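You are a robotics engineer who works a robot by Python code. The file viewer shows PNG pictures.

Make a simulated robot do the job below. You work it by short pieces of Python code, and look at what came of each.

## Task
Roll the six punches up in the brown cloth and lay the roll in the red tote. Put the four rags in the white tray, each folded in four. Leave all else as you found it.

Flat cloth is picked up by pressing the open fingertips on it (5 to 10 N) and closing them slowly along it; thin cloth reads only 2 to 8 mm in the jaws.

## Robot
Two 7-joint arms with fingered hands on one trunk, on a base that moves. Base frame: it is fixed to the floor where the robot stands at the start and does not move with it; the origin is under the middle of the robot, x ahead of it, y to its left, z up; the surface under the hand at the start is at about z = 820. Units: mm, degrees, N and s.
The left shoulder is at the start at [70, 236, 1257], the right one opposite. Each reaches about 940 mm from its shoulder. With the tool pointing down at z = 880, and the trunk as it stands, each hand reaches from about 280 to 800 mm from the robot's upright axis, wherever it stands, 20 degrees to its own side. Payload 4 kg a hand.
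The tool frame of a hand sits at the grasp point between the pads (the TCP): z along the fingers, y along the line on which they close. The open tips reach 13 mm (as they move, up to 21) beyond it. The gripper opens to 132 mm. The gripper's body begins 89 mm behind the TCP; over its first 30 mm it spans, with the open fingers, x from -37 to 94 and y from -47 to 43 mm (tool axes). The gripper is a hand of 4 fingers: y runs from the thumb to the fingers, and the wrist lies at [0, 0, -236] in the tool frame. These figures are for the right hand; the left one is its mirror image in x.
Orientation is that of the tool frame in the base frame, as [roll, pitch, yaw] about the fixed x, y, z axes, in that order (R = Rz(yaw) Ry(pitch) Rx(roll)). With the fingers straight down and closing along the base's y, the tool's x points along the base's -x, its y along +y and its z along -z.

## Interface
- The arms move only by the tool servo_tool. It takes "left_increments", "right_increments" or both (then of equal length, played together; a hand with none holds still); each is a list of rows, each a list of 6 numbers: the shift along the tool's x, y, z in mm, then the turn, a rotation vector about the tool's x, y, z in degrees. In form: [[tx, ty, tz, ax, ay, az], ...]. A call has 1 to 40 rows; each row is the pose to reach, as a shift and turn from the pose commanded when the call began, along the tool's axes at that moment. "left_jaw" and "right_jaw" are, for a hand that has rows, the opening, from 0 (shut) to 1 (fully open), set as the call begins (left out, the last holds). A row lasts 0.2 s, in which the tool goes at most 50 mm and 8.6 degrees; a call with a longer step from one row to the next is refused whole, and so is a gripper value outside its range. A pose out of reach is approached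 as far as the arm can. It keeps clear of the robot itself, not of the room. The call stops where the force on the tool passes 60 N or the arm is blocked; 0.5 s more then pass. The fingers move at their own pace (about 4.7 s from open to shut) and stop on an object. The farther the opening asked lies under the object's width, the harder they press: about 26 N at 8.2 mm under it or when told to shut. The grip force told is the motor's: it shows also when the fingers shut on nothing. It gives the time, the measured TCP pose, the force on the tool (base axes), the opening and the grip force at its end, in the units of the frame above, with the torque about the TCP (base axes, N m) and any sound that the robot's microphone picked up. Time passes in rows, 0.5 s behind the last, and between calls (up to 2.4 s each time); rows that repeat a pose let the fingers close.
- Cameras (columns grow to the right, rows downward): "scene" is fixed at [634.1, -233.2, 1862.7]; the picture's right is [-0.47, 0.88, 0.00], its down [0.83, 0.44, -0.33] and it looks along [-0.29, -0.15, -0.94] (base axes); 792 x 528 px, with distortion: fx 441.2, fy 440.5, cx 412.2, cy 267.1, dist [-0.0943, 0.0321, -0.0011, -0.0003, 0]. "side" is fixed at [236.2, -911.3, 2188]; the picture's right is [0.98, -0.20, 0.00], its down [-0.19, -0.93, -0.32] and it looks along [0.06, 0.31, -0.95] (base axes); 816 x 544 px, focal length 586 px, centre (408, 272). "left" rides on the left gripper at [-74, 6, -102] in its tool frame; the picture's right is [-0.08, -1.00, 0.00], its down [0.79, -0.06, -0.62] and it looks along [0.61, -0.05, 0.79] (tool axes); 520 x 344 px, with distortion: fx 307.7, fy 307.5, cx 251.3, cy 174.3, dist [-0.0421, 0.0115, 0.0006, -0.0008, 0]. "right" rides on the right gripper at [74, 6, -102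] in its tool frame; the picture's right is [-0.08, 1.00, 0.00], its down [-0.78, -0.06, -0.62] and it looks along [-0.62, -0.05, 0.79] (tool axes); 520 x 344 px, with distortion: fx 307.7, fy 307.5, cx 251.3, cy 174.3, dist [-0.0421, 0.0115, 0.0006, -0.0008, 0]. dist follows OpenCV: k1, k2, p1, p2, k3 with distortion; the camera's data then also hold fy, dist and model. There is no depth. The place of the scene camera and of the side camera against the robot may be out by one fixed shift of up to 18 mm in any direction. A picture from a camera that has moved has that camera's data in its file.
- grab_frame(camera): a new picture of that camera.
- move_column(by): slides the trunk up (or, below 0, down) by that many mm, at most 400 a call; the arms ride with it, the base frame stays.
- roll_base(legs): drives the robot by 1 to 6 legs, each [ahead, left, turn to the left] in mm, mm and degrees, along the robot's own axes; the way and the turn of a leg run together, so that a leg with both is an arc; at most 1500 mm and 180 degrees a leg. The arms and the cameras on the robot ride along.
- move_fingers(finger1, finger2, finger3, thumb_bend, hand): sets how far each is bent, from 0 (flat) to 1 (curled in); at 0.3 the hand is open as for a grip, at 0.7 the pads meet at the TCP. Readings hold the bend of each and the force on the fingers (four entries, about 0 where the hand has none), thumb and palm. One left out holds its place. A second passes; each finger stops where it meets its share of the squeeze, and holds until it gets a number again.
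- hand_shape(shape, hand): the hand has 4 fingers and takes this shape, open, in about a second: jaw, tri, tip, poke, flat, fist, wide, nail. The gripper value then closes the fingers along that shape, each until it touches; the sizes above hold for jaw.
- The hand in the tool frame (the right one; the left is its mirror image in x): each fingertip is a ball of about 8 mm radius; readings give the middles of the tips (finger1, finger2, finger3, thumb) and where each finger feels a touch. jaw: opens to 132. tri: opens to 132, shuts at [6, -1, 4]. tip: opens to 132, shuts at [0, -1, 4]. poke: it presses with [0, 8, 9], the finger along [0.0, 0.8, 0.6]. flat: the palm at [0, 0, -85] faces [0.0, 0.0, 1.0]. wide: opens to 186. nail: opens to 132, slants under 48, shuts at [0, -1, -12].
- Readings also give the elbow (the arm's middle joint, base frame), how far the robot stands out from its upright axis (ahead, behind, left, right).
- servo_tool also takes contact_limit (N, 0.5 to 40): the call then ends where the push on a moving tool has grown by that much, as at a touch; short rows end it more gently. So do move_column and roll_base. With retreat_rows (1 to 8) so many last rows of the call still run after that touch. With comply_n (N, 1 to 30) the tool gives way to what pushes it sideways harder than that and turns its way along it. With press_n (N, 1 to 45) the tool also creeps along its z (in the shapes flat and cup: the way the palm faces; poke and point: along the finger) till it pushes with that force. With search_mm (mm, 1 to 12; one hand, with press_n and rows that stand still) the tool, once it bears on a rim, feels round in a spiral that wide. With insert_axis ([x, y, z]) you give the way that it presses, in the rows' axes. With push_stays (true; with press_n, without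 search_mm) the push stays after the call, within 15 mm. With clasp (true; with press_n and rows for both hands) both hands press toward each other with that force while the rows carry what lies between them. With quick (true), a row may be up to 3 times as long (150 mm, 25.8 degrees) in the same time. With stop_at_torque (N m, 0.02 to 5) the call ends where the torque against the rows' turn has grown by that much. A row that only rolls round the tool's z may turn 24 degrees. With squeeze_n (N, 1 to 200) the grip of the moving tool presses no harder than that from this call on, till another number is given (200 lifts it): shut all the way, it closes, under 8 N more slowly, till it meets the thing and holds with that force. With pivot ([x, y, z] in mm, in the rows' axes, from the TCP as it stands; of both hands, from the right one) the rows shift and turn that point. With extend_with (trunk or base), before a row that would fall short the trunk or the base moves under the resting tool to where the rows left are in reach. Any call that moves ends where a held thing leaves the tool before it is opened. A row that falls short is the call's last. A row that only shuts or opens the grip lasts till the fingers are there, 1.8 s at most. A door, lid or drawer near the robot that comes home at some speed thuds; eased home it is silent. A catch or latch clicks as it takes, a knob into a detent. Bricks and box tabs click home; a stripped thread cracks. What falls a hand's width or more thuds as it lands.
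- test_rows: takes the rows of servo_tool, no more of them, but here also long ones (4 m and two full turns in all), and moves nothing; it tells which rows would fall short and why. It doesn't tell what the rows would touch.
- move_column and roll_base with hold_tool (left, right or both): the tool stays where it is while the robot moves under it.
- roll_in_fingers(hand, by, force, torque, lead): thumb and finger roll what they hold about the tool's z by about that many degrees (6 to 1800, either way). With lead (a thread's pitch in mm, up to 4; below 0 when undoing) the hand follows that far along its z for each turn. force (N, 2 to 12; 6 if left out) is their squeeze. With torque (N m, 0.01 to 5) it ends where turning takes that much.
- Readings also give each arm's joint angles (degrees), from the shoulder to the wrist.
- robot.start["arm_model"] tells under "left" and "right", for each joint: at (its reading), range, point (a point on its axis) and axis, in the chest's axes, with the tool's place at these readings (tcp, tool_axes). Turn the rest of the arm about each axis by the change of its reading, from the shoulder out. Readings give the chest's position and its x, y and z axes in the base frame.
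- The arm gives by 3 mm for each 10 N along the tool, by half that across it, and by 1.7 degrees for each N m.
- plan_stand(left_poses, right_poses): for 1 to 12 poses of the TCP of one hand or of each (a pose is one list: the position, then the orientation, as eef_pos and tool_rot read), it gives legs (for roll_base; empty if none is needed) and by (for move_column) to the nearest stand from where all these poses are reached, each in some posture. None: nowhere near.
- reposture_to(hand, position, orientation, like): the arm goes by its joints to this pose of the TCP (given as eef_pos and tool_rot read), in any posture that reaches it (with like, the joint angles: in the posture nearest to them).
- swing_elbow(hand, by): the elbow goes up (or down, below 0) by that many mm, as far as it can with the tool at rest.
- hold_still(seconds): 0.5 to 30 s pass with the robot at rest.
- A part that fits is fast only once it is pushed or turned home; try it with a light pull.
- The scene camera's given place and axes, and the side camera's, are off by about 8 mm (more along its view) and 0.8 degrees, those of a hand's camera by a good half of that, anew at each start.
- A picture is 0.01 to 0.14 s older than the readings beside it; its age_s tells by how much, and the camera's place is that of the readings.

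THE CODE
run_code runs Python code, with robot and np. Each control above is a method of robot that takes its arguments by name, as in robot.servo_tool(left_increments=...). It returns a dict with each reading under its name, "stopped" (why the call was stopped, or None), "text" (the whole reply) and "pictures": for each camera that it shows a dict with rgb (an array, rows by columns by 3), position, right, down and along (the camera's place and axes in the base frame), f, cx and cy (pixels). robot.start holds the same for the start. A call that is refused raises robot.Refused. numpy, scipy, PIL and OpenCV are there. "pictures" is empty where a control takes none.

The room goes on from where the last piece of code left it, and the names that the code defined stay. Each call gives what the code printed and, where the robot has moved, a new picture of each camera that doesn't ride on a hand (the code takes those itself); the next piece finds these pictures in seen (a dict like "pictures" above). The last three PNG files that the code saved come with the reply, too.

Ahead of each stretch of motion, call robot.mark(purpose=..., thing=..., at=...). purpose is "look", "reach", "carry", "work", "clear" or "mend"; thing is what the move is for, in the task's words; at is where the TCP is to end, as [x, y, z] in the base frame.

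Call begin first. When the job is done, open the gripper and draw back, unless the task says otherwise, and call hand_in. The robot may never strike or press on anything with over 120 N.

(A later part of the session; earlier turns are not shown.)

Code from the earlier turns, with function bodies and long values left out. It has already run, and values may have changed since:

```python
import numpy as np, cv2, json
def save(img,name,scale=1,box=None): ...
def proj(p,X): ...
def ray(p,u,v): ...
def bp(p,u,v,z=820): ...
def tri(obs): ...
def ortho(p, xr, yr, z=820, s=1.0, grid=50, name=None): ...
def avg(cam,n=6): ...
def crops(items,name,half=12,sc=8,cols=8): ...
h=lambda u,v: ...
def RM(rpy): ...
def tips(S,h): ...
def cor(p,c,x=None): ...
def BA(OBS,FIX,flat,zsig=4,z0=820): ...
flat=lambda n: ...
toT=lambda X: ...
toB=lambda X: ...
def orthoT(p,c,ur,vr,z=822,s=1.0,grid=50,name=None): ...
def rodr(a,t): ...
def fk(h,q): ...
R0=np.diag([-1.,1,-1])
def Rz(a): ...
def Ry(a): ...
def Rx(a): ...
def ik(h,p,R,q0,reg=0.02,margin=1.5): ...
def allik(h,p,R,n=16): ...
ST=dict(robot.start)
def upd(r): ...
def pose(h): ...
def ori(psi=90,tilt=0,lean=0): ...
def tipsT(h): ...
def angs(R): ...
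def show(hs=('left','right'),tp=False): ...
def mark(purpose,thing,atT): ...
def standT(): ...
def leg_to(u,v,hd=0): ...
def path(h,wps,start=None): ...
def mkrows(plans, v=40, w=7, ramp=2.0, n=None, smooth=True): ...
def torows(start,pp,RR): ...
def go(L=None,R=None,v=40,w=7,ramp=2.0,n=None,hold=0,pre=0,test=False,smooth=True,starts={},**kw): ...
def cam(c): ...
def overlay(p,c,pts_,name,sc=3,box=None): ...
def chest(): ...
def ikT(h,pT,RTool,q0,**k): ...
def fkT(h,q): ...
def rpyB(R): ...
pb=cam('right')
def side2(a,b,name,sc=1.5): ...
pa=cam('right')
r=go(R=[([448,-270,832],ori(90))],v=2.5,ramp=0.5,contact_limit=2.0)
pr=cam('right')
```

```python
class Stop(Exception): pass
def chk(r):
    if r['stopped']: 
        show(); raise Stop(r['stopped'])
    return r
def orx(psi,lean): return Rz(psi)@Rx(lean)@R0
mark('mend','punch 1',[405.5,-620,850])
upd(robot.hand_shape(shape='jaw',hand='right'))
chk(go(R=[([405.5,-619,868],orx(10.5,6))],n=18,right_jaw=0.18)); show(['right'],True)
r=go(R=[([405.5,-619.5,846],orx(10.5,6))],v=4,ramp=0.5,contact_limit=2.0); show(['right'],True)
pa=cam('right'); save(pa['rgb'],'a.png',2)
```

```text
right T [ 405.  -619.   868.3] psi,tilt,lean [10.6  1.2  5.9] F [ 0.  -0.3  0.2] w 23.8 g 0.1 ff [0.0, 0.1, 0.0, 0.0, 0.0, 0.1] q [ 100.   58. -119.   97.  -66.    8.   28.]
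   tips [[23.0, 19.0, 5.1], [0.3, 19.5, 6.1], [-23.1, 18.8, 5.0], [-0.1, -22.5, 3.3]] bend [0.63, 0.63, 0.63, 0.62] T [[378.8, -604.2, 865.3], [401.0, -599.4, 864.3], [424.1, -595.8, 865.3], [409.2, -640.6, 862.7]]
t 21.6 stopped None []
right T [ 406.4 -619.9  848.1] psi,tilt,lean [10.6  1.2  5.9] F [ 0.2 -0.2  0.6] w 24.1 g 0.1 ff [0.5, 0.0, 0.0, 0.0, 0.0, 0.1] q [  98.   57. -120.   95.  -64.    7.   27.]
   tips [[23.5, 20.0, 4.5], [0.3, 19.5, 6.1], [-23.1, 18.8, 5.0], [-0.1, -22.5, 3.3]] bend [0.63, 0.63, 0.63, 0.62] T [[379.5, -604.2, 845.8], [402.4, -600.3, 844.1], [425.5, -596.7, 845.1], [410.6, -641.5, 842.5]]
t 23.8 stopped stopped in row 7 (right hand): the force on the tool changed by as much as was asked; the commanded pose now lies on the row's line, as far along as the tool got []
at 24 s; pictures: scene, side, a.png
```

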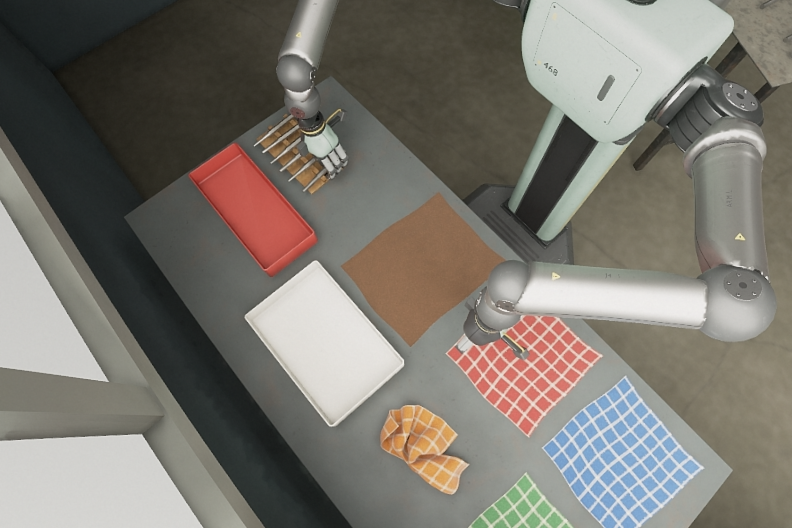

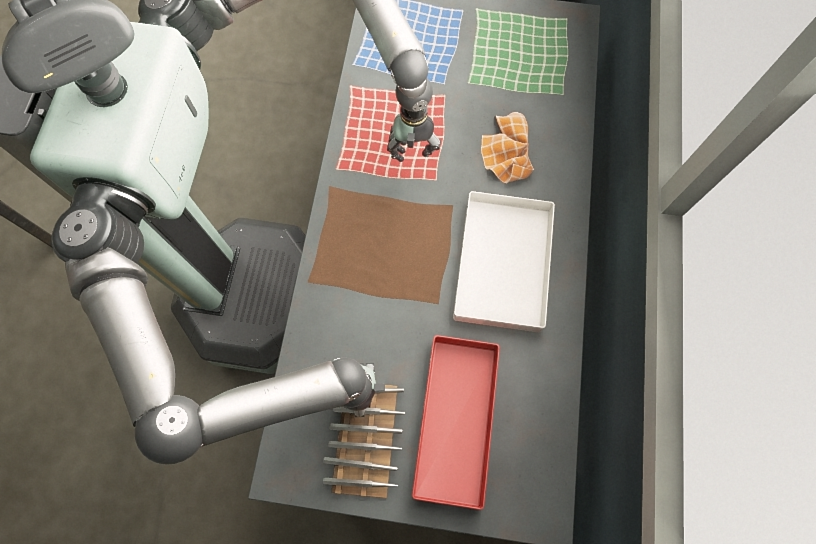

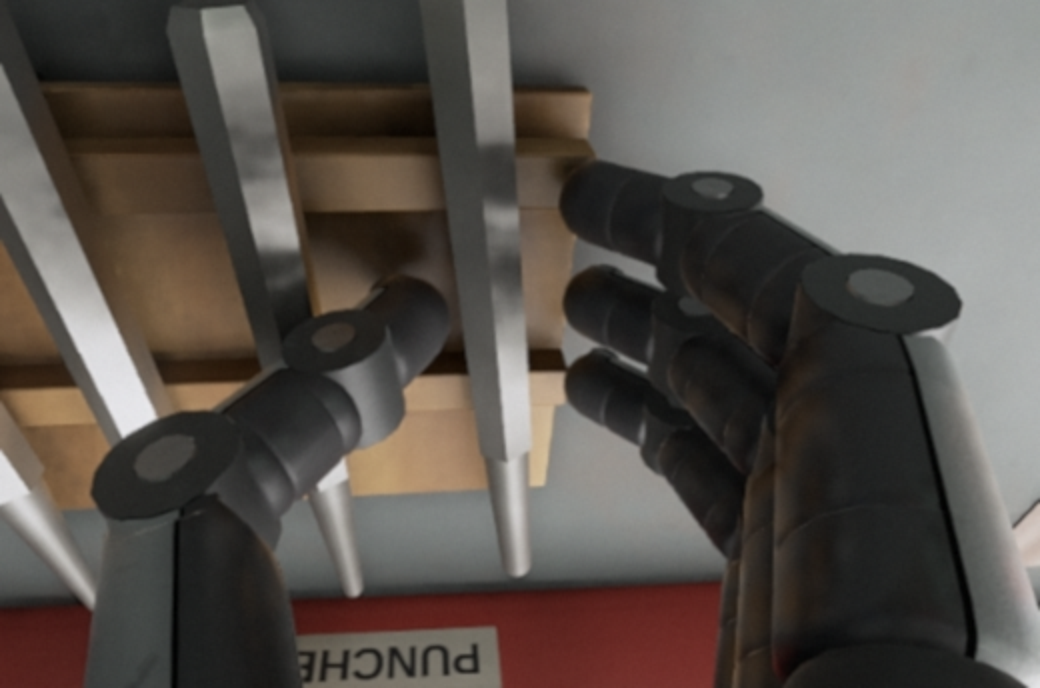

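```python
chk(go(R=[([406.5,-621.5,849],orx(10.5,6))],n=2,hold=3,right_jaw=0.0,squeeze_n=14)); show(['right'],True)
pa=cam('right')
mark('carry','punch 1',[448,-270,837])
chk(go(R=[([406.5,-621,880],orx(10.5,6))],v=12)); show(['right'],True); print(ST['right_ft_torque'])
pb=cam('right'); side2(pa['rgb'],pb['rgb'],'a.png')
```

```text
right T [ 405.9 -621.   849.1] psi,tilt,lean [10.1  1.2  6. ] F [ 0.5 -0.7  0.8] w 11.6 g 13.8 ff [3.1, 3.5, 3.1, 0.1, 10.3, 0.0] q [  98.   57. -119.   95.  -64.    7.   27.]
   tips [[23.6, 10.4, 5.3], [0.6, 11.0, 4.9], [-23.2, 9.8, 4.9], [0.5, -17.1, 3.3]] bend [0.68, 0.69, 0.69, 0.65] T [[380.7, -614.5, 845.0], [403.2, -609.9, 845.4], [426.9, -606.8, 845.2], [408.3, -637.5, 844.0]]
t 25.2 stopped None []
left T [439.1 -49.8 916.1] psi,tilt,lean [89.7  0.1  0.2] F [-0.1 -0.1  0.1] w 39.1 g 0.0 ff [0.0, 0.0, 0.0, 0.0, 0.0, 0.0] q [ 103.   36. -115.   99.  -72.    8.  -28.]
right T [ 406.2 -621.   877.3] psi,tilt,lean [10.2  0.7  5.7] F [-0.2 -0.2  0.1] w 3.7 g 0.1 ff [0.0, 0.0, 0.0, 0.0, 0.0, 0.0] q [ 101.   59. -118.   98.  -68.    8.   28.]
t 26.3 stopped stopped in row 5 (right hand): the held thing left the tool; the commanded pose is now the measured one []
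Traceback (most recent call last):
  File "code18", line 5, in <module>
    chk(go(R=[([406.5,-621,880],orx(10.5,6))],v=12)); show(['right'],True); print(ST['right_ft_torque'])
    ~~~^^^^^^^^^^^^^^^^^^^^^^^^^^^^^^^^^^^^^^^^^^^^^
  File "code17", line 5, in chk
    show(); raise Stop(r['stopped'])
            ^^^^^^^^^^^^^^^^^^^^^^^^
Stop: stopped in row 5 (right hand): the held thing left the tool; the commanded pose is now the measured one
at 26 s; pictures: scene, side
```

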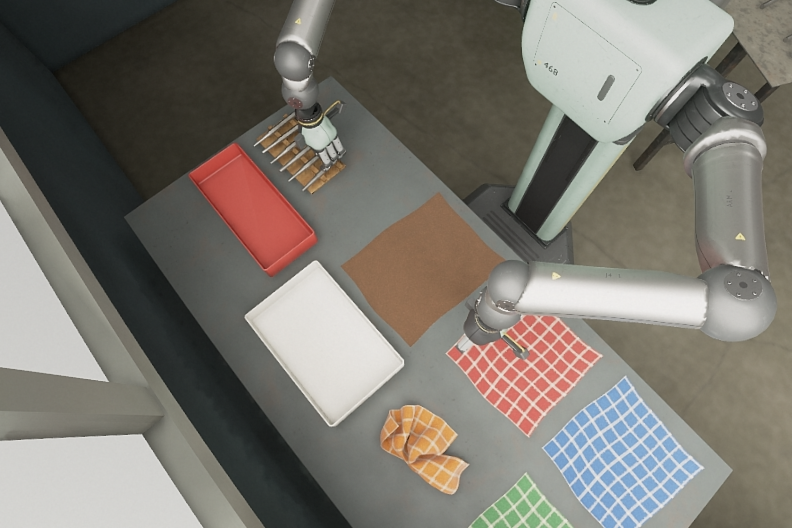

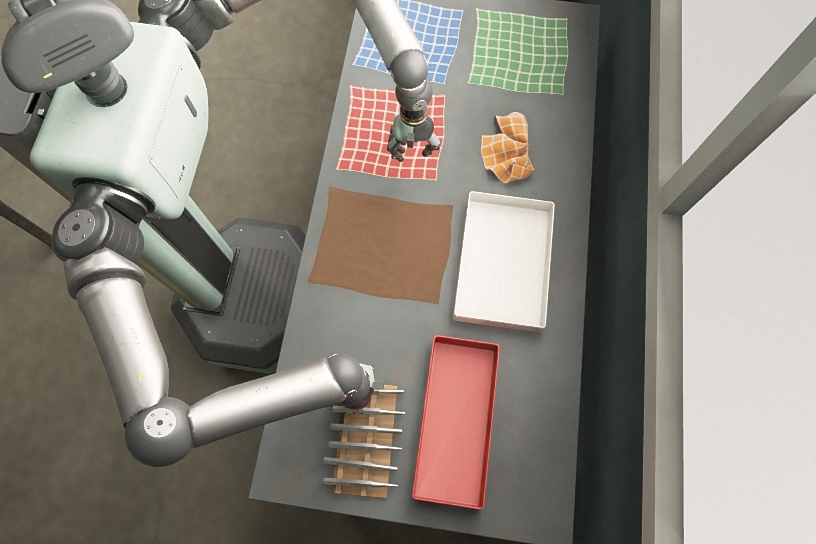

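```python
pb=cam('right'); save(pa['rgb'],'a.png',5,(130,40,380,300)); save(pb['rgb'],'b.png',3)
orthoT(pb,'right',(320,560),(-760,-560),z=845,s=4,grid=10,name='c.png')
print(ST['text'])
```

```text
time_s: 26.3
left_eef_pos: [396.3, -195.6, 916.1]
left_tool_rot: [179.9, 0.2, -110.1]
left_force: [-0.1, -0.1, 0.1]
left_ft_torque: [0.02, -0.02, 0.01]
left_width: 39.1
left_grip_force: 0.0
left_shape: jaw
left_bend: [0.58, 0.58, 0.58, 0.58]
left_finger forces: [0.0, 0.0, 0.0, 0.0, 0.0, 0.0]
left_fingertips: [[-22.8, 27.7, 5.2], [0.1, 28.6, 4.7], [23.0, 27.8, 5.0], [-0.1, -29.1, 3.8]]
left_joint angles: [103.3, 36.1, -115.1, 98.6, -71.6, 7.9, -28.5]
left_elbow: [300.1, 60.0, 1315.9]
right_eef_pos: [171.8, -721.9, 877.3]
right_tool_rot: [174.3, 0.3, 170.4]
right_force: [-0.2, -0.1, 0.1]
right_ft_torque: [0.03, -0.01, 0.0]
right_width: 3.7
right_grip_force: 0.1
right_shape: jaw
right_bend: [0.7, 0.71, 0.7, 0.68]
right_finger forces: [0.0, 0.0, 0.0, 0.0, 0.0, 0.0]
right_fingertips: [[22.6, 7.0, 5.4], [0.0, 5.9, 4.6], [-23.2, 6.8, 5.4], [0.3, -11.8, 2.4]]
right_joint angles: [100.7, 58.6, -118.0, 97.5, -67.6, 7.8, 27.8]
right_elbow: [-104.1, -786.9, 1284.0]
right joints allow a turn about the tool's z of: [150.0, -200.0]
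trunk travel left (down, up): [-740.0, 200.0]
robot x, y, heading: [-184.7, -205.8, -20.2]
stands out: [610.0, 290.0, 500.0, 600.0]
chest position: [-179.8, -209.8, 1260.7]
chest axes: [[0.9392, -0.3434, -0.0035], [0.3434, 0.9392, 0.0006], [0.0031, -0.0018, 1.0]]
stopped in row 5 (right hand): the held thing left the tool; the commanded pose is now the measured one
at 26 s; pictures: a.png, b.png, c.png
```

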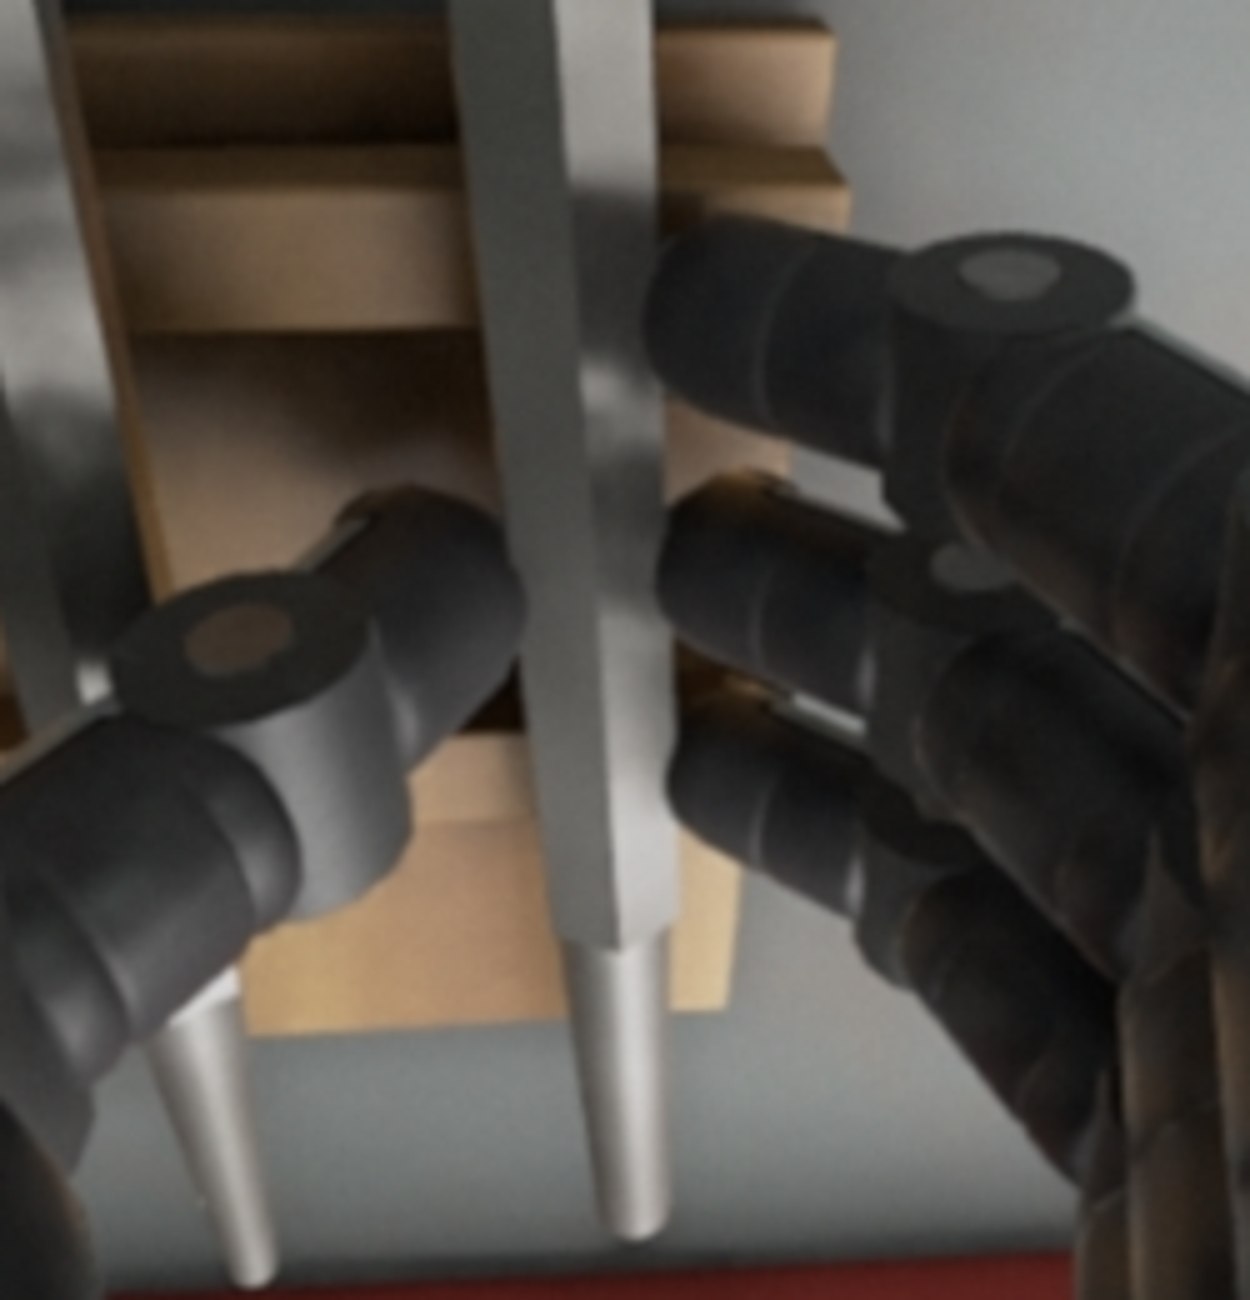

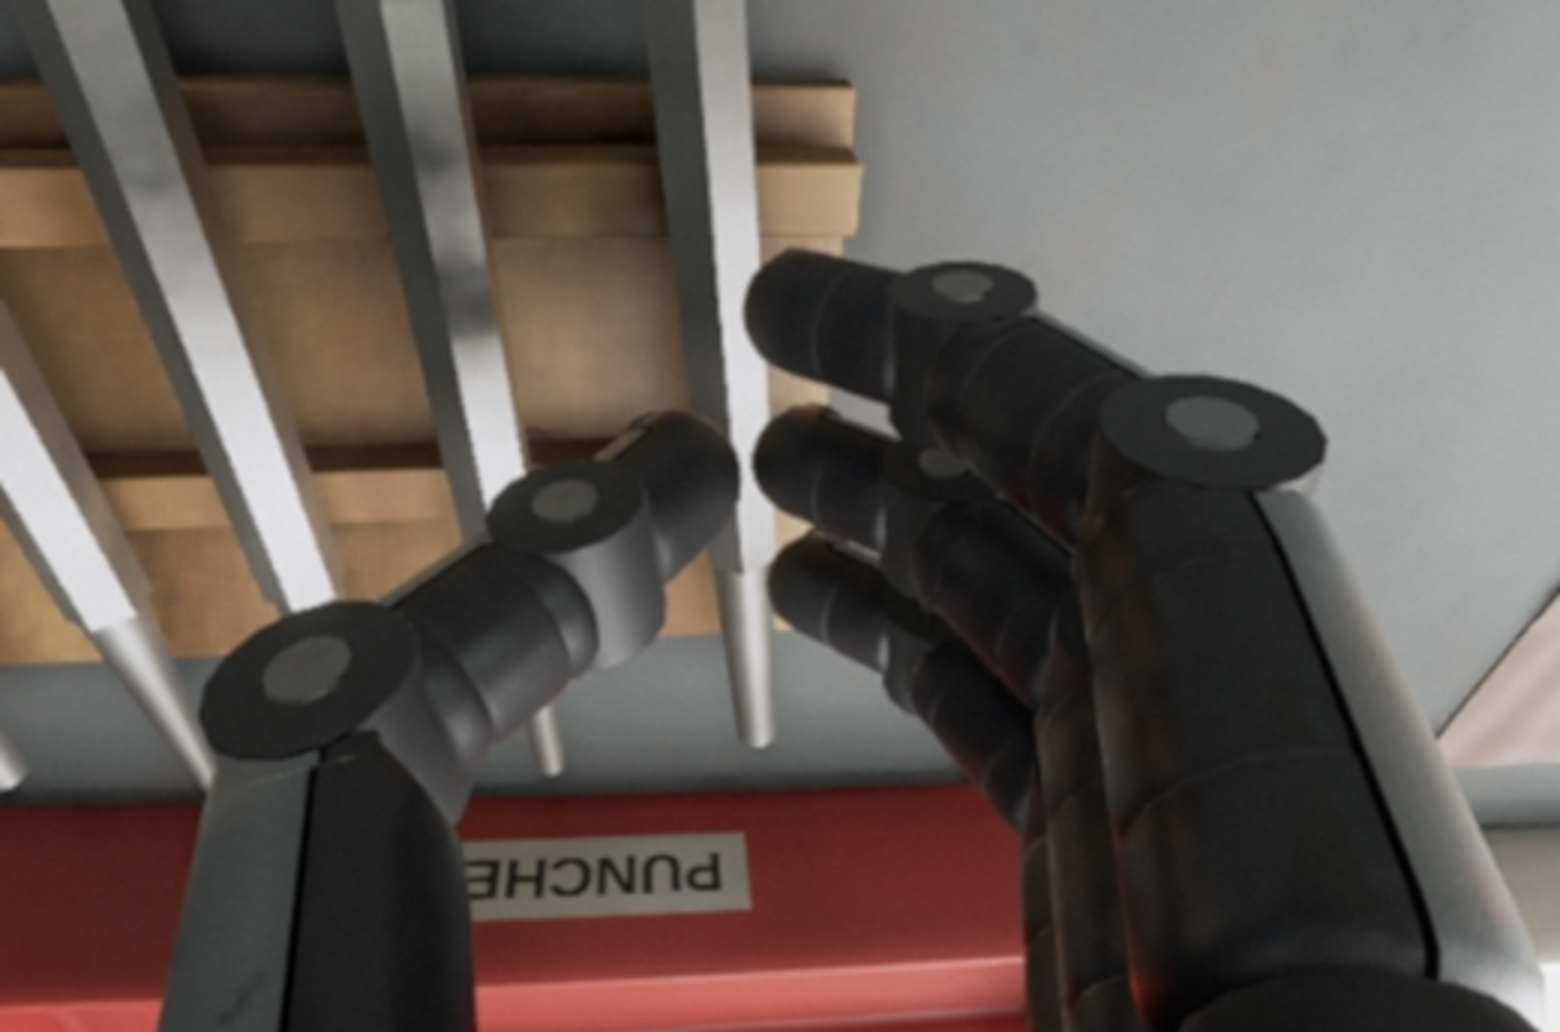

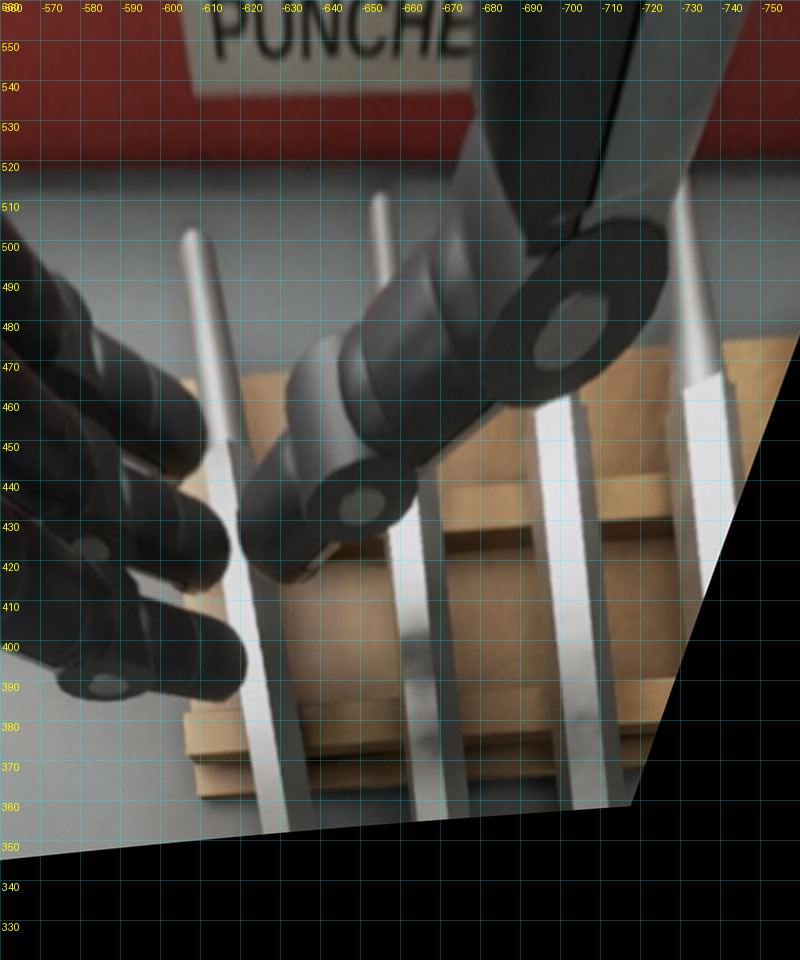

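```python
LAM=25
r=go(R=[([412,-720,900],orx(7,15)),([416.5,-815,875],orx(4.5,LAM)),([416.5,-815,847],orx(4.5,LAM)),([416.5,-815,890],orx(4.5,LAM)),([430,-550,900],orx(45,12)),([448,-270,840],orx(90,0))],test=True)
if 'short' not in r['text']:
    mark('mend','punch 1',[416.5,-815,847])
    chk(go(R=[([412,-720,895],orx(7,15)),([416.5,-815,878],orx(4.5,LAM))],right_jaw=0.175)); show(['right'],True)
    pa=cam('right'); save(pa['rgb'],'a.png',2)
    orthoT(pa,'right',(340,540),(-860,-660),z=844,s=4,grid=10,name='b.png')
```

```text
25 rows: every row is in reach
right fingertips at the last pose, as now bent (base frame): [[316.0, -425.0, 835.0], [325.0, -404.0, 835.0], [332.0, -382.0, 835.0], [342.0, -410.0, 837.0]]
right T [ 416.8 -816.4  877.7] psi,tilt,lean [ 4.1  2.1 25. ] F [ 0.4 -0.8  0.2] w 22.4 g 0.0 ff [0.0, 0.0, 0.0, 0.0, 0.1, 0.1] q [  93.   51. -135.   38.  -70.   58.  -16.]
   tips [[23.1, 20.1, 6.2], [-0.1, 19.5, 4.9], [-23.0, 19.5, 5.5], [0.0, -20.9, 4.2]] bend [0.63, 0.63, 0.63, 0.63] T [[392.1, -797.5, 880.7], [415.3, -796.7, 881.5], [438.1, -794.6, 880.9], [418.1, -833.5, 865.0]]
t 28.2 stopped None []
at 28 s; pictures: scene, side, a.png, b.png
```

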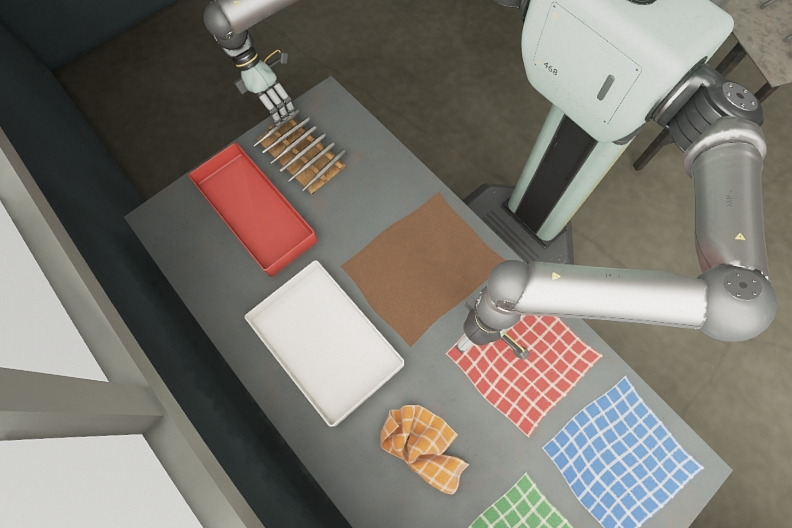

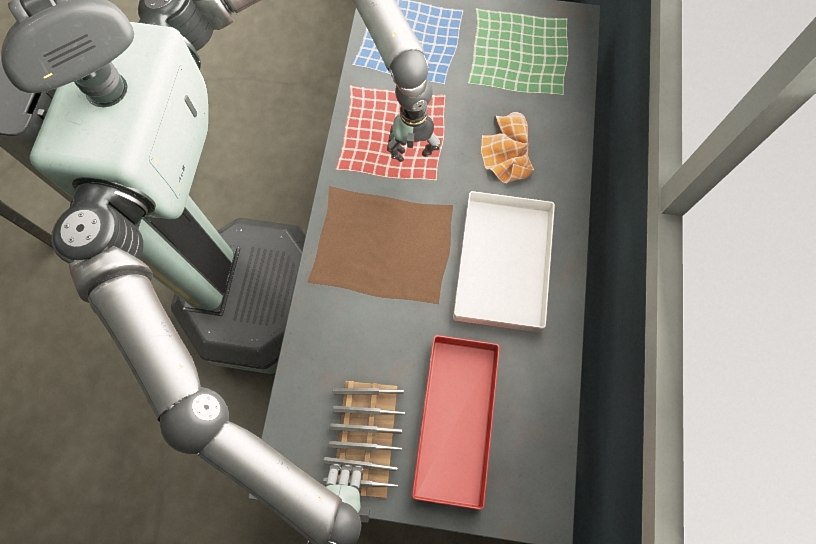

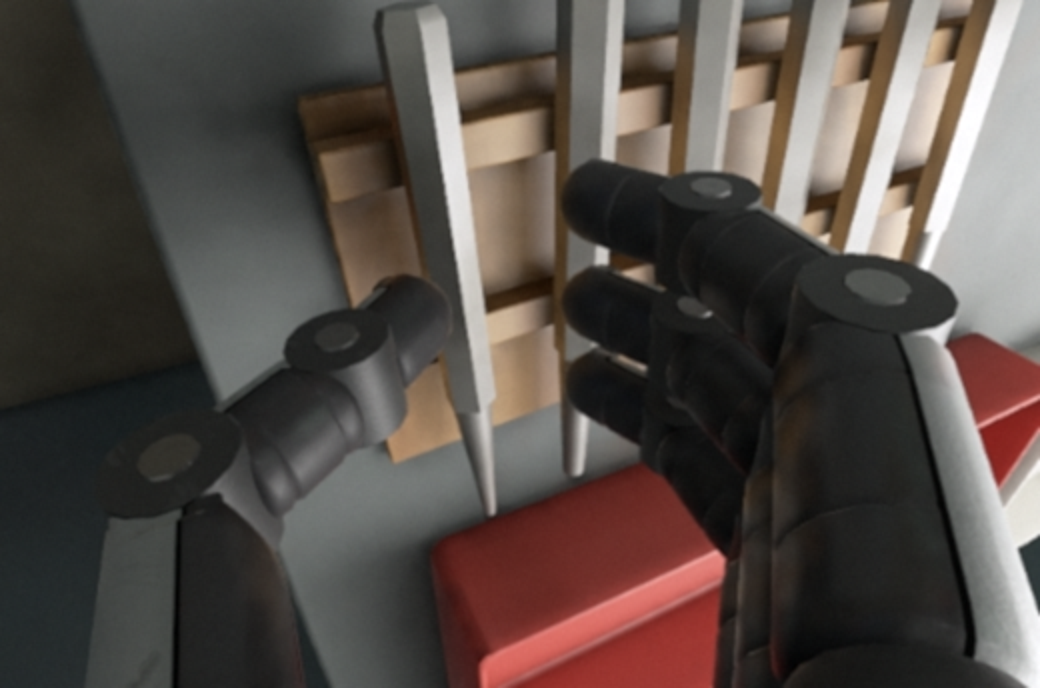

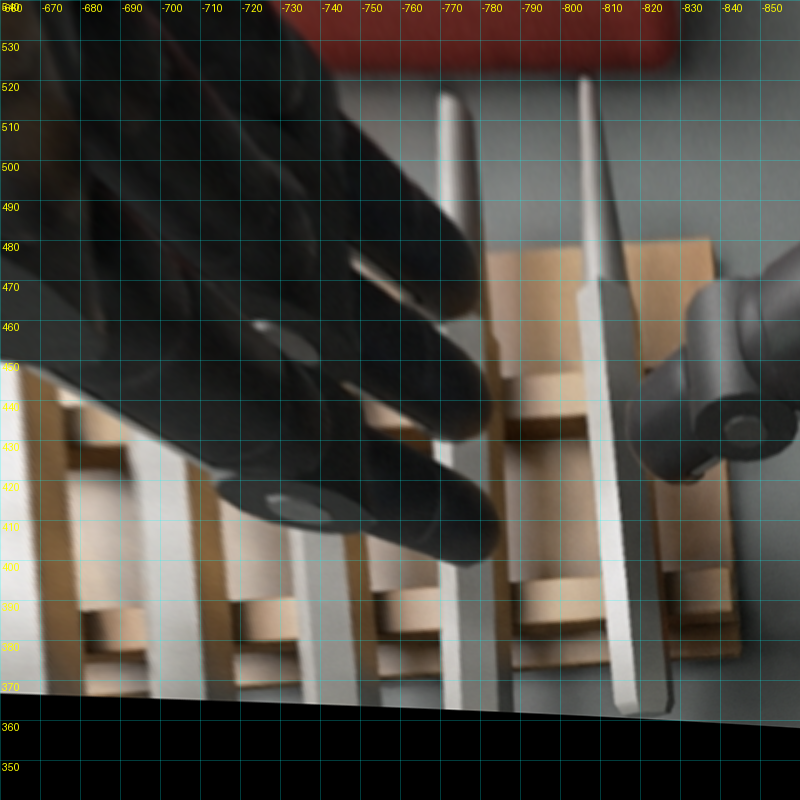

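```python
Rg=orx(5.2,LAM)
chk(go(R=[([420,-817,855],Rg)],v=20,ramp=1))
r=go(R=[([420,-817,846.8],Rg)],v=4,ramp=0.5,contact_limit=2.0); show(['right'],True)
pa=cam('right')
p,_=pose('right')
chk(go(R=[(p,Rg)],n=1,hold=5,right_jaw=0.0,squeeze_n=8)); show(['right'],True)
pb=cam('right')
mark('carry','punch 1',[448,-270,838])
r=go(R=[(p+[0,0,8],Rg)],v=4,ramp=1,hold=2); show(['right'],True)
pc=cam('right')
save(np.concatenate([x['rgb'][20:300,120:400] for x in (pa,pb,pc)],1),'a.png',2)
```

```text
right T [ 421.  -817.3  848.1] psi,tilt,lean [ 4.7  2.1 24.8] F [ 0.5 -1.  -0.1] w 22.8 g 0.0 ff [0.0, 0.0, 0.0, 0.1, 0.0, 0.1] q [  88.   49. -135.   34.  -65.   60.  -14.]
   tips [[23.1, 20.1, 6.2], [-0.1, 19.5, 4.9], [-23.0, 19.5, 5.5], [-0.1, -20.7, 2.9]] bend [0.63, 0.63, 0.63, 0.63] T [[396.2, -798.6, 850.9], [419.4, -797.6, 851.9], [442.2, -795.3, 851.4], [422.7, -834.8, 836.8]]
t 31.5 stopped stopped in row 3 (right hand): the force on the tool changed by as much as was asked; the commanded pose now lies on the row's line, as far along as the tool got []
right T [ 420.5 -816.6  847.6] psi,tilt,lean [ 4.7  2.1 24.8] F [ 0.6 -0.7  0. ] w 9.9 g 8.0 ff [3.1, 1.9, 3.1, 0.1, 7.9, 0.0] q [  88.   49. -135.   35.  -65.   60.  -15.]
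   tips [[22.8, 11.5, 5.7], [-0.2, 11.6, 5.4], [-23.3, 12.0, 5.7], [-0.4, -14.2, 3.0]] bend [0.68, 0.68, 0.68, 0.66] T [[396.6, -805.8, 847.2], [419.5, -803.8, 847.6], [442.5, -801.2, 847.5], [421.9, -828.1, 838.9]]
t 33.0 stopped None []
right T [ 421.  -817.4  856.6] psi,tilt,lean [ 4.9  2.5 25.2] F [ 0.3 -0.8 -1.6] w 9.5 g 8.8 ff [2.9, 1.8, 2.9, 0.0, 8.1, 0.0] q [  89.   48. -137.   34.  -66.   62.  -15.]
   tips [[22.8, 11.5, 5.7], [-0.2, 11.6, 5.4], [-22.6, 10.7, 5.6], [-0.4, -14.2, 3.0]] bend [0.68, 0.68, 0.68, 0.66] T [[397.1, -806.8, 856.4], [420.0, -804.7, 856.7], [442.3, -803.2, 856.0], [422.5, -828.9, 847.8]]
t 34.3 stopped None []
at 34 s; pictures: scene, side, a.png
```

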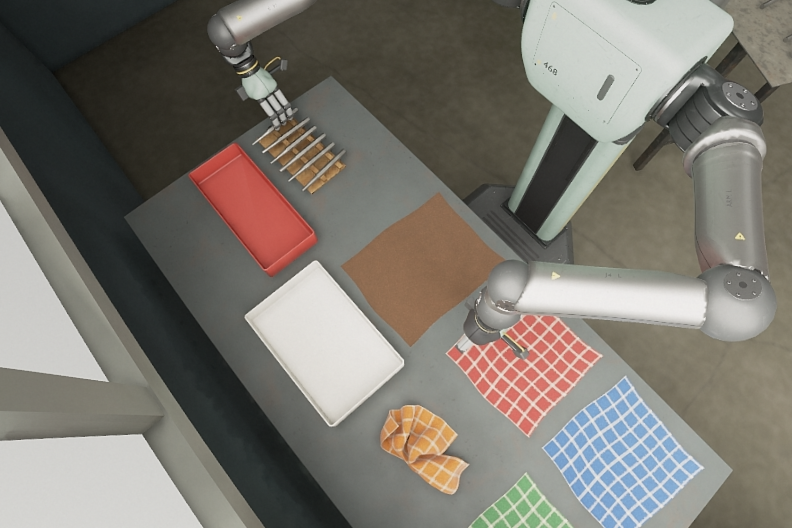

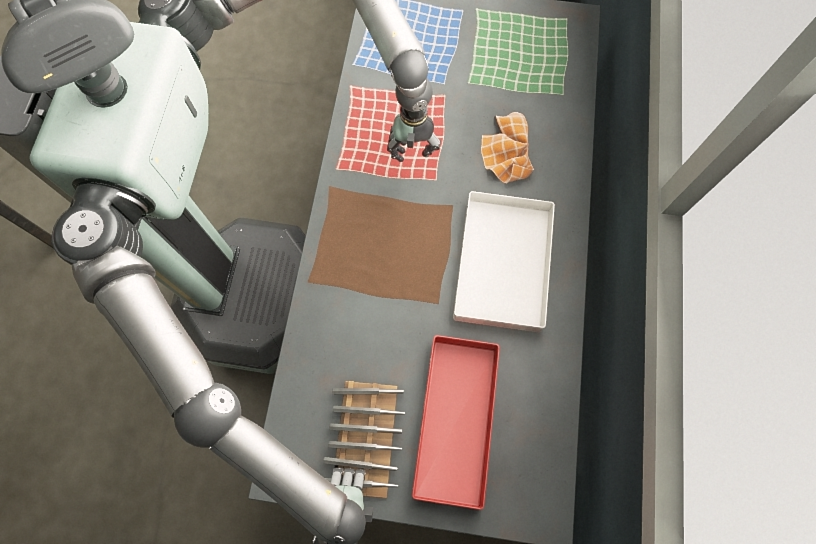

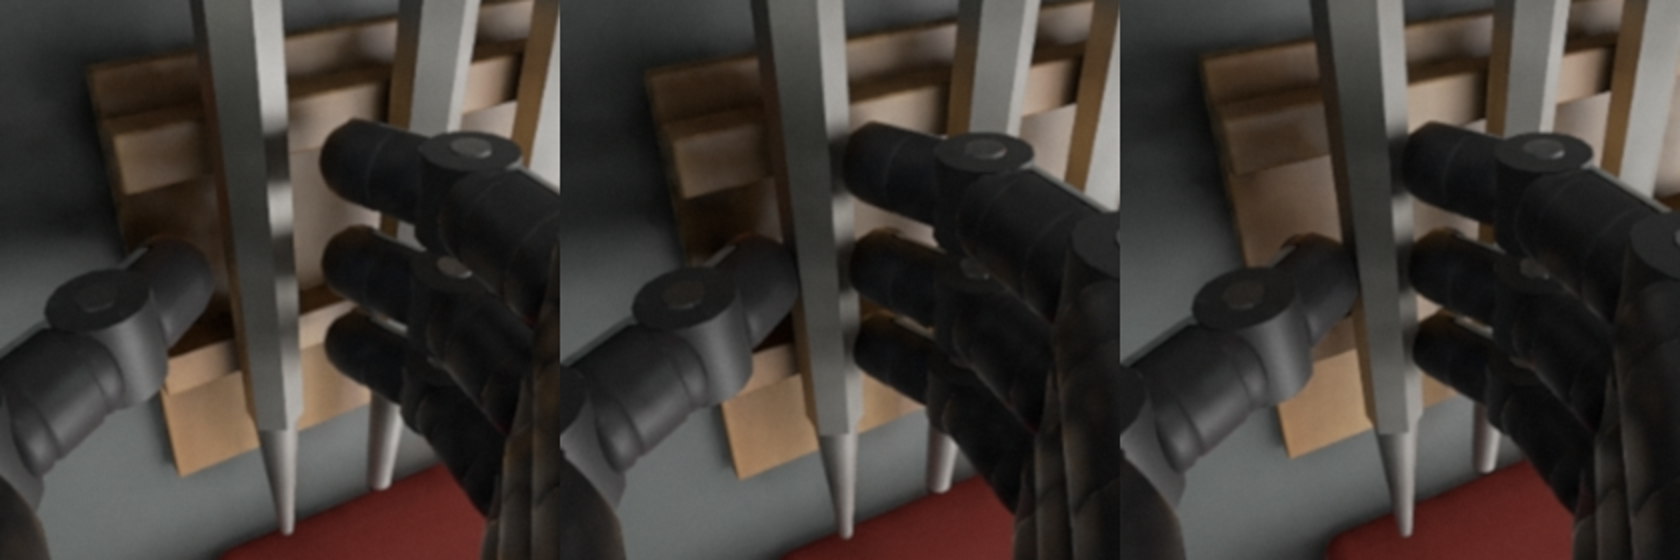

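```python
Rp=orx(90,6)
chk(go(R=[([421,-812,880],Rg),([432,-560,900],orx(45,15)),([448,-290,872],Rp),([448,-276,846],Rp)],v=[18,42,42,18])); show(['right'],True)
pa=cam('right')
r=go(R=[([448,-276,832],Rp)],v=4,ramp=0.5,contact_limit=2.0); show(['right'],True)
pb=cam('right'); pl=cam('left')
side2(pa['rgb'],pb['rgb'],'a.png'); save(pl['rgb'],'b.png',2)
```

```text
right T [ 448.4 -273.   845.2] psi,tilt,lean [89.6  5.8 -0.1] F [-0.3 -0.1 -1. ] w 9.5 g 8.0 ff [2.9, 1.8, 3.0, 0.1, 7.8, 0.1] q [  95.    2. -120.   72.  -64.   19.  -18.]
   tips [[22.8, 11.5, 5.7], [-0.2, 11.6, 5.4], [-22.6, 10.7, 5.6], [-0.4, -14.2, 3.0]] bend [0.68, 0.68, 0.68, 0.66] T [[436.2, -295.7, 840.7], [436.3, -272.7, 841.0], [437.3, -250.3, 840.7], [462.2, -272.7, 840.8]]
t 38.6 stopped None []
right T [ 448.2 -275.7  835.8] psi,tilt,lean [90.1  5.9 -0.1] F [-0.2 -0.2 -0.6] w 9.5 g 8.0 ff [3.0, 1.9, 3.0, 0.0, 8.0, 0.1] q [  94.    2. -121.   72.  -64.   19.  -19.]
   tips [[22.8, 11.5, 5.7], [-0.2, 11.6, 5.4], [-23.1, 11.7, 6.7], [-0.4, -14.2, 3.0]] bend [0.67, 0.68, 0.68, 0.66] T [[436.2, -298.5, 831.4], [436.1, -275.5, 831.6], [435.8, -252.6, 830.3], [462.0, -275.3, 831.4]]
t 40.0 stopped stopped in row 4 (right hand): the force on the tool changed by as much as was asked; the commanded pose now lies on the row's line, as far along as the tool got []
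at 40 s; pictures: scene, side, a.png, b.png
```

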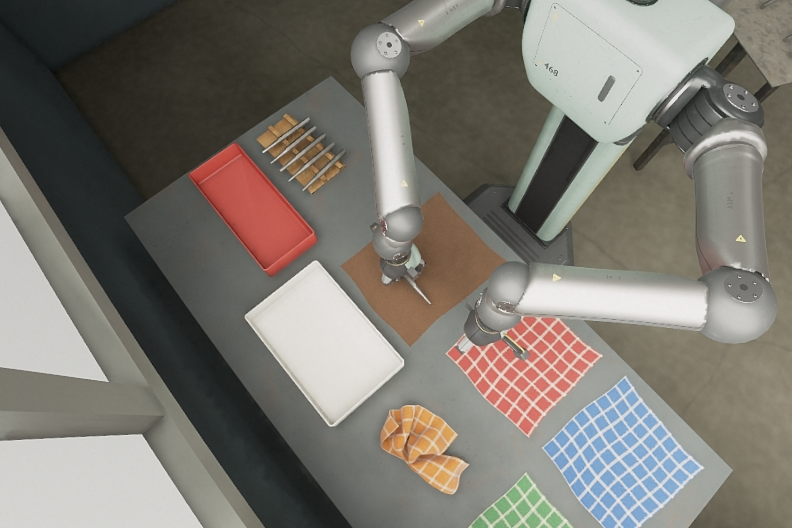

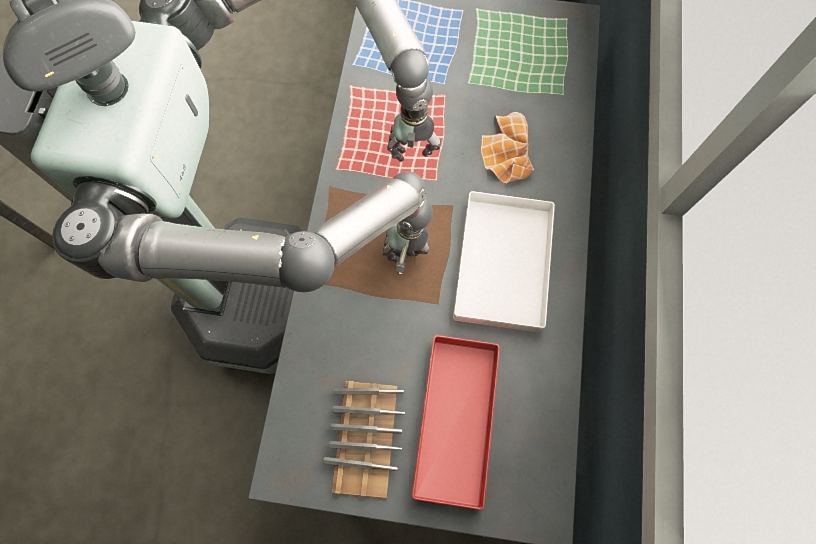

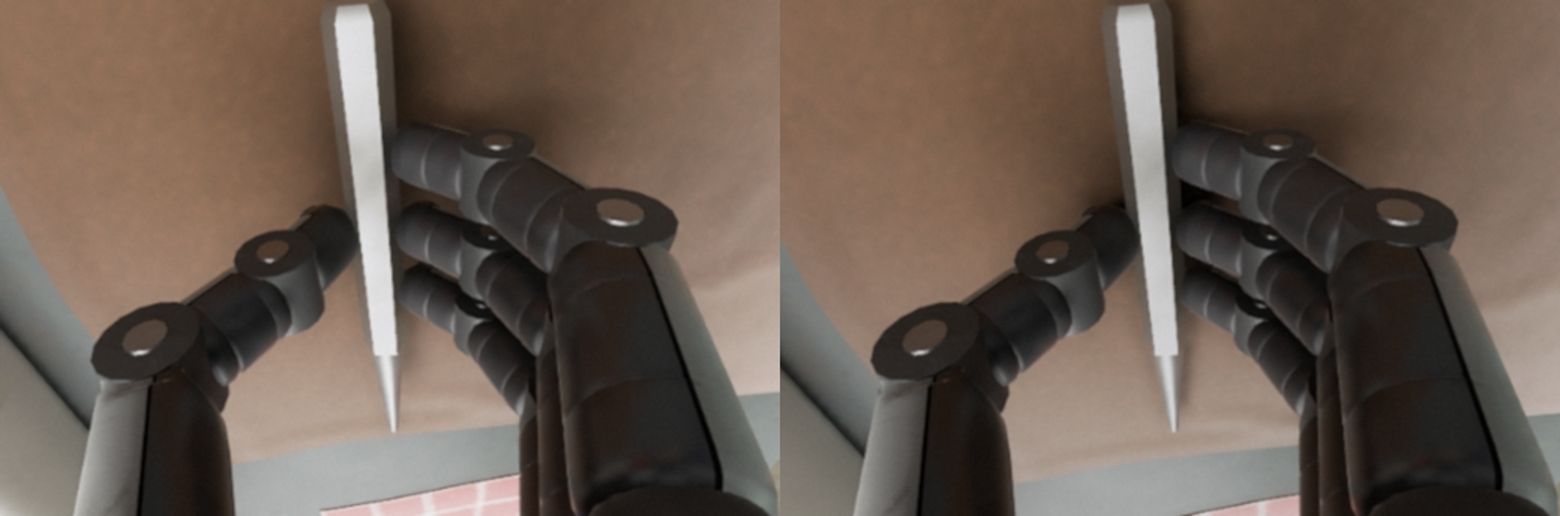

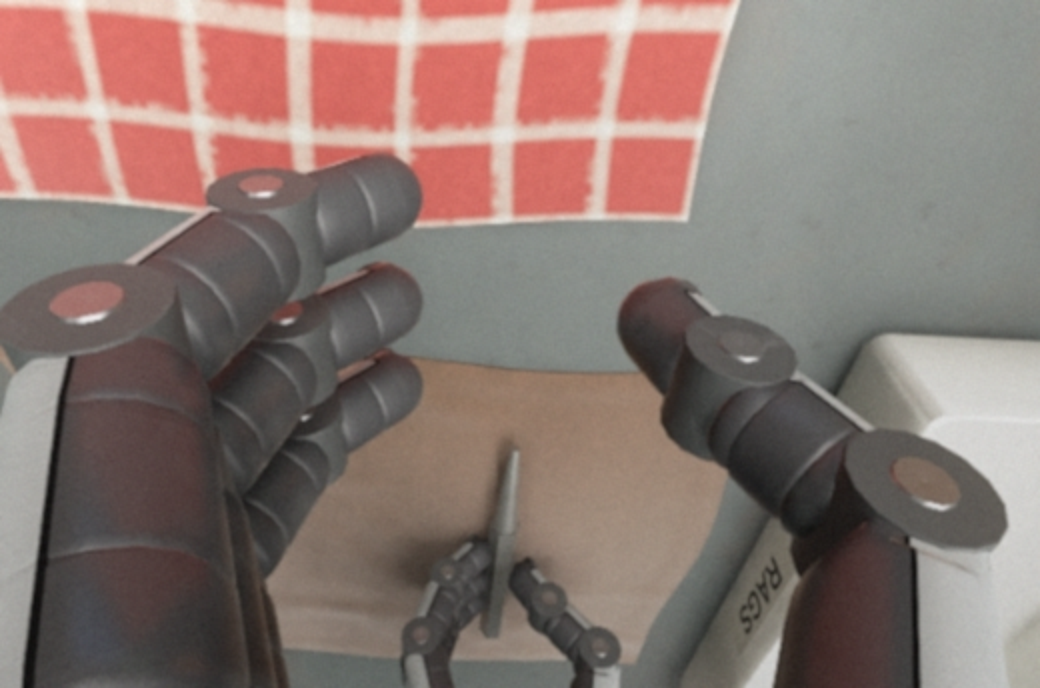

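```python
def release_and_reach(name,u,v,ang):
    p,Rn=pose('right'); Rg=orx(ang,LAM)
    mark('clear',name[0],p+[0,0,30])
    chk(go(R=[(p+[0,0,3],Rn)],n=1,pre=1,right_jaw=0.175))
    pa=cam('right')
    mark('reach',name[1],[u,v,848])
    chk(go(R=[(p+[0,-8,42],Rn),([(u+p[0])/2,(v+p[1])/2-10,900],orx(45,15)),([u,v-1,878],Rg),([u,v-1,848.3],Rg)],v=[22,45,45,13])); show(['right'],True)
    pb=cam('right')
    chk(go(R=[([u,v,847.5],Rg)],n=1,hold=3,right_jaw=0.0,squeeze_n=8)); show(['right'],True)
    pc=cam('right')
    save(np.concatenate([x['rgb'][0:320,120:400] for x in (pa,pb,pc)],1),'a.png',2)
    orthoT(pb,'right',(340,540),(v-40,v+160),z=844,s=4,grid=10,name='b.png')
    return pa,pb,pc
X=release_and_reach(('punch 1','punch 2'),417.7,-777,2.0)
```

```text
right T [ 418.8 -780.4  848.4] psi,tilt,lean [ 1.9  0.9 25.1] F [ 0.1 -1.8  2.6] w 23.5 g 0.0 ff [0.1, 0.0, 0.0, 0.0, 2.7, 0.0] q [  88.   57. -119.   49.  -69.   43.   -8.]
   tips [[22.3, 18.8, 5.3], [0.8, 19.5, 4.4], [-23.5, 19.7, 4.4], [-0.6, -21.0, 2.5]] bend [0.63, 0.63, 0.63, 0.63] T [[395.8, -761.9, 851.6], [417.3, -760.9, 852.7], [441.6, -759.8, 852.8], [420.1, -798.3, 837.2]]
t 45.8 stopped None []
right T [ 418.4 -776.4  847.5] psi,tilt,lean [ 2.   0.9 25.1] F [ 0.2 -0.7  1.1] w 11.9 g 7.9 ff [0.4, 0.1, 1.1, 0.0, 0.7, 0.0] q [  88.   58. -118.   50.  -69.   42.   -7.]
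   tips [[23.2, 12.1, 5.0], [0.0, 11.6, 4.6], [-22.3, 10.9, 5.7], [-0.8, -18.2, 2.6]] bend [0.67, 0.67, 0.68, 0.65] T [[394.7, -764.2, 848.1], [417.9, -763.9, 848.3], [440.2, -763.2, 847.0], [419.8, -791.7, 837.4]]
t 47.1 stopped None []
at 47 s; pictures: scene, side, a.png, b.png
```

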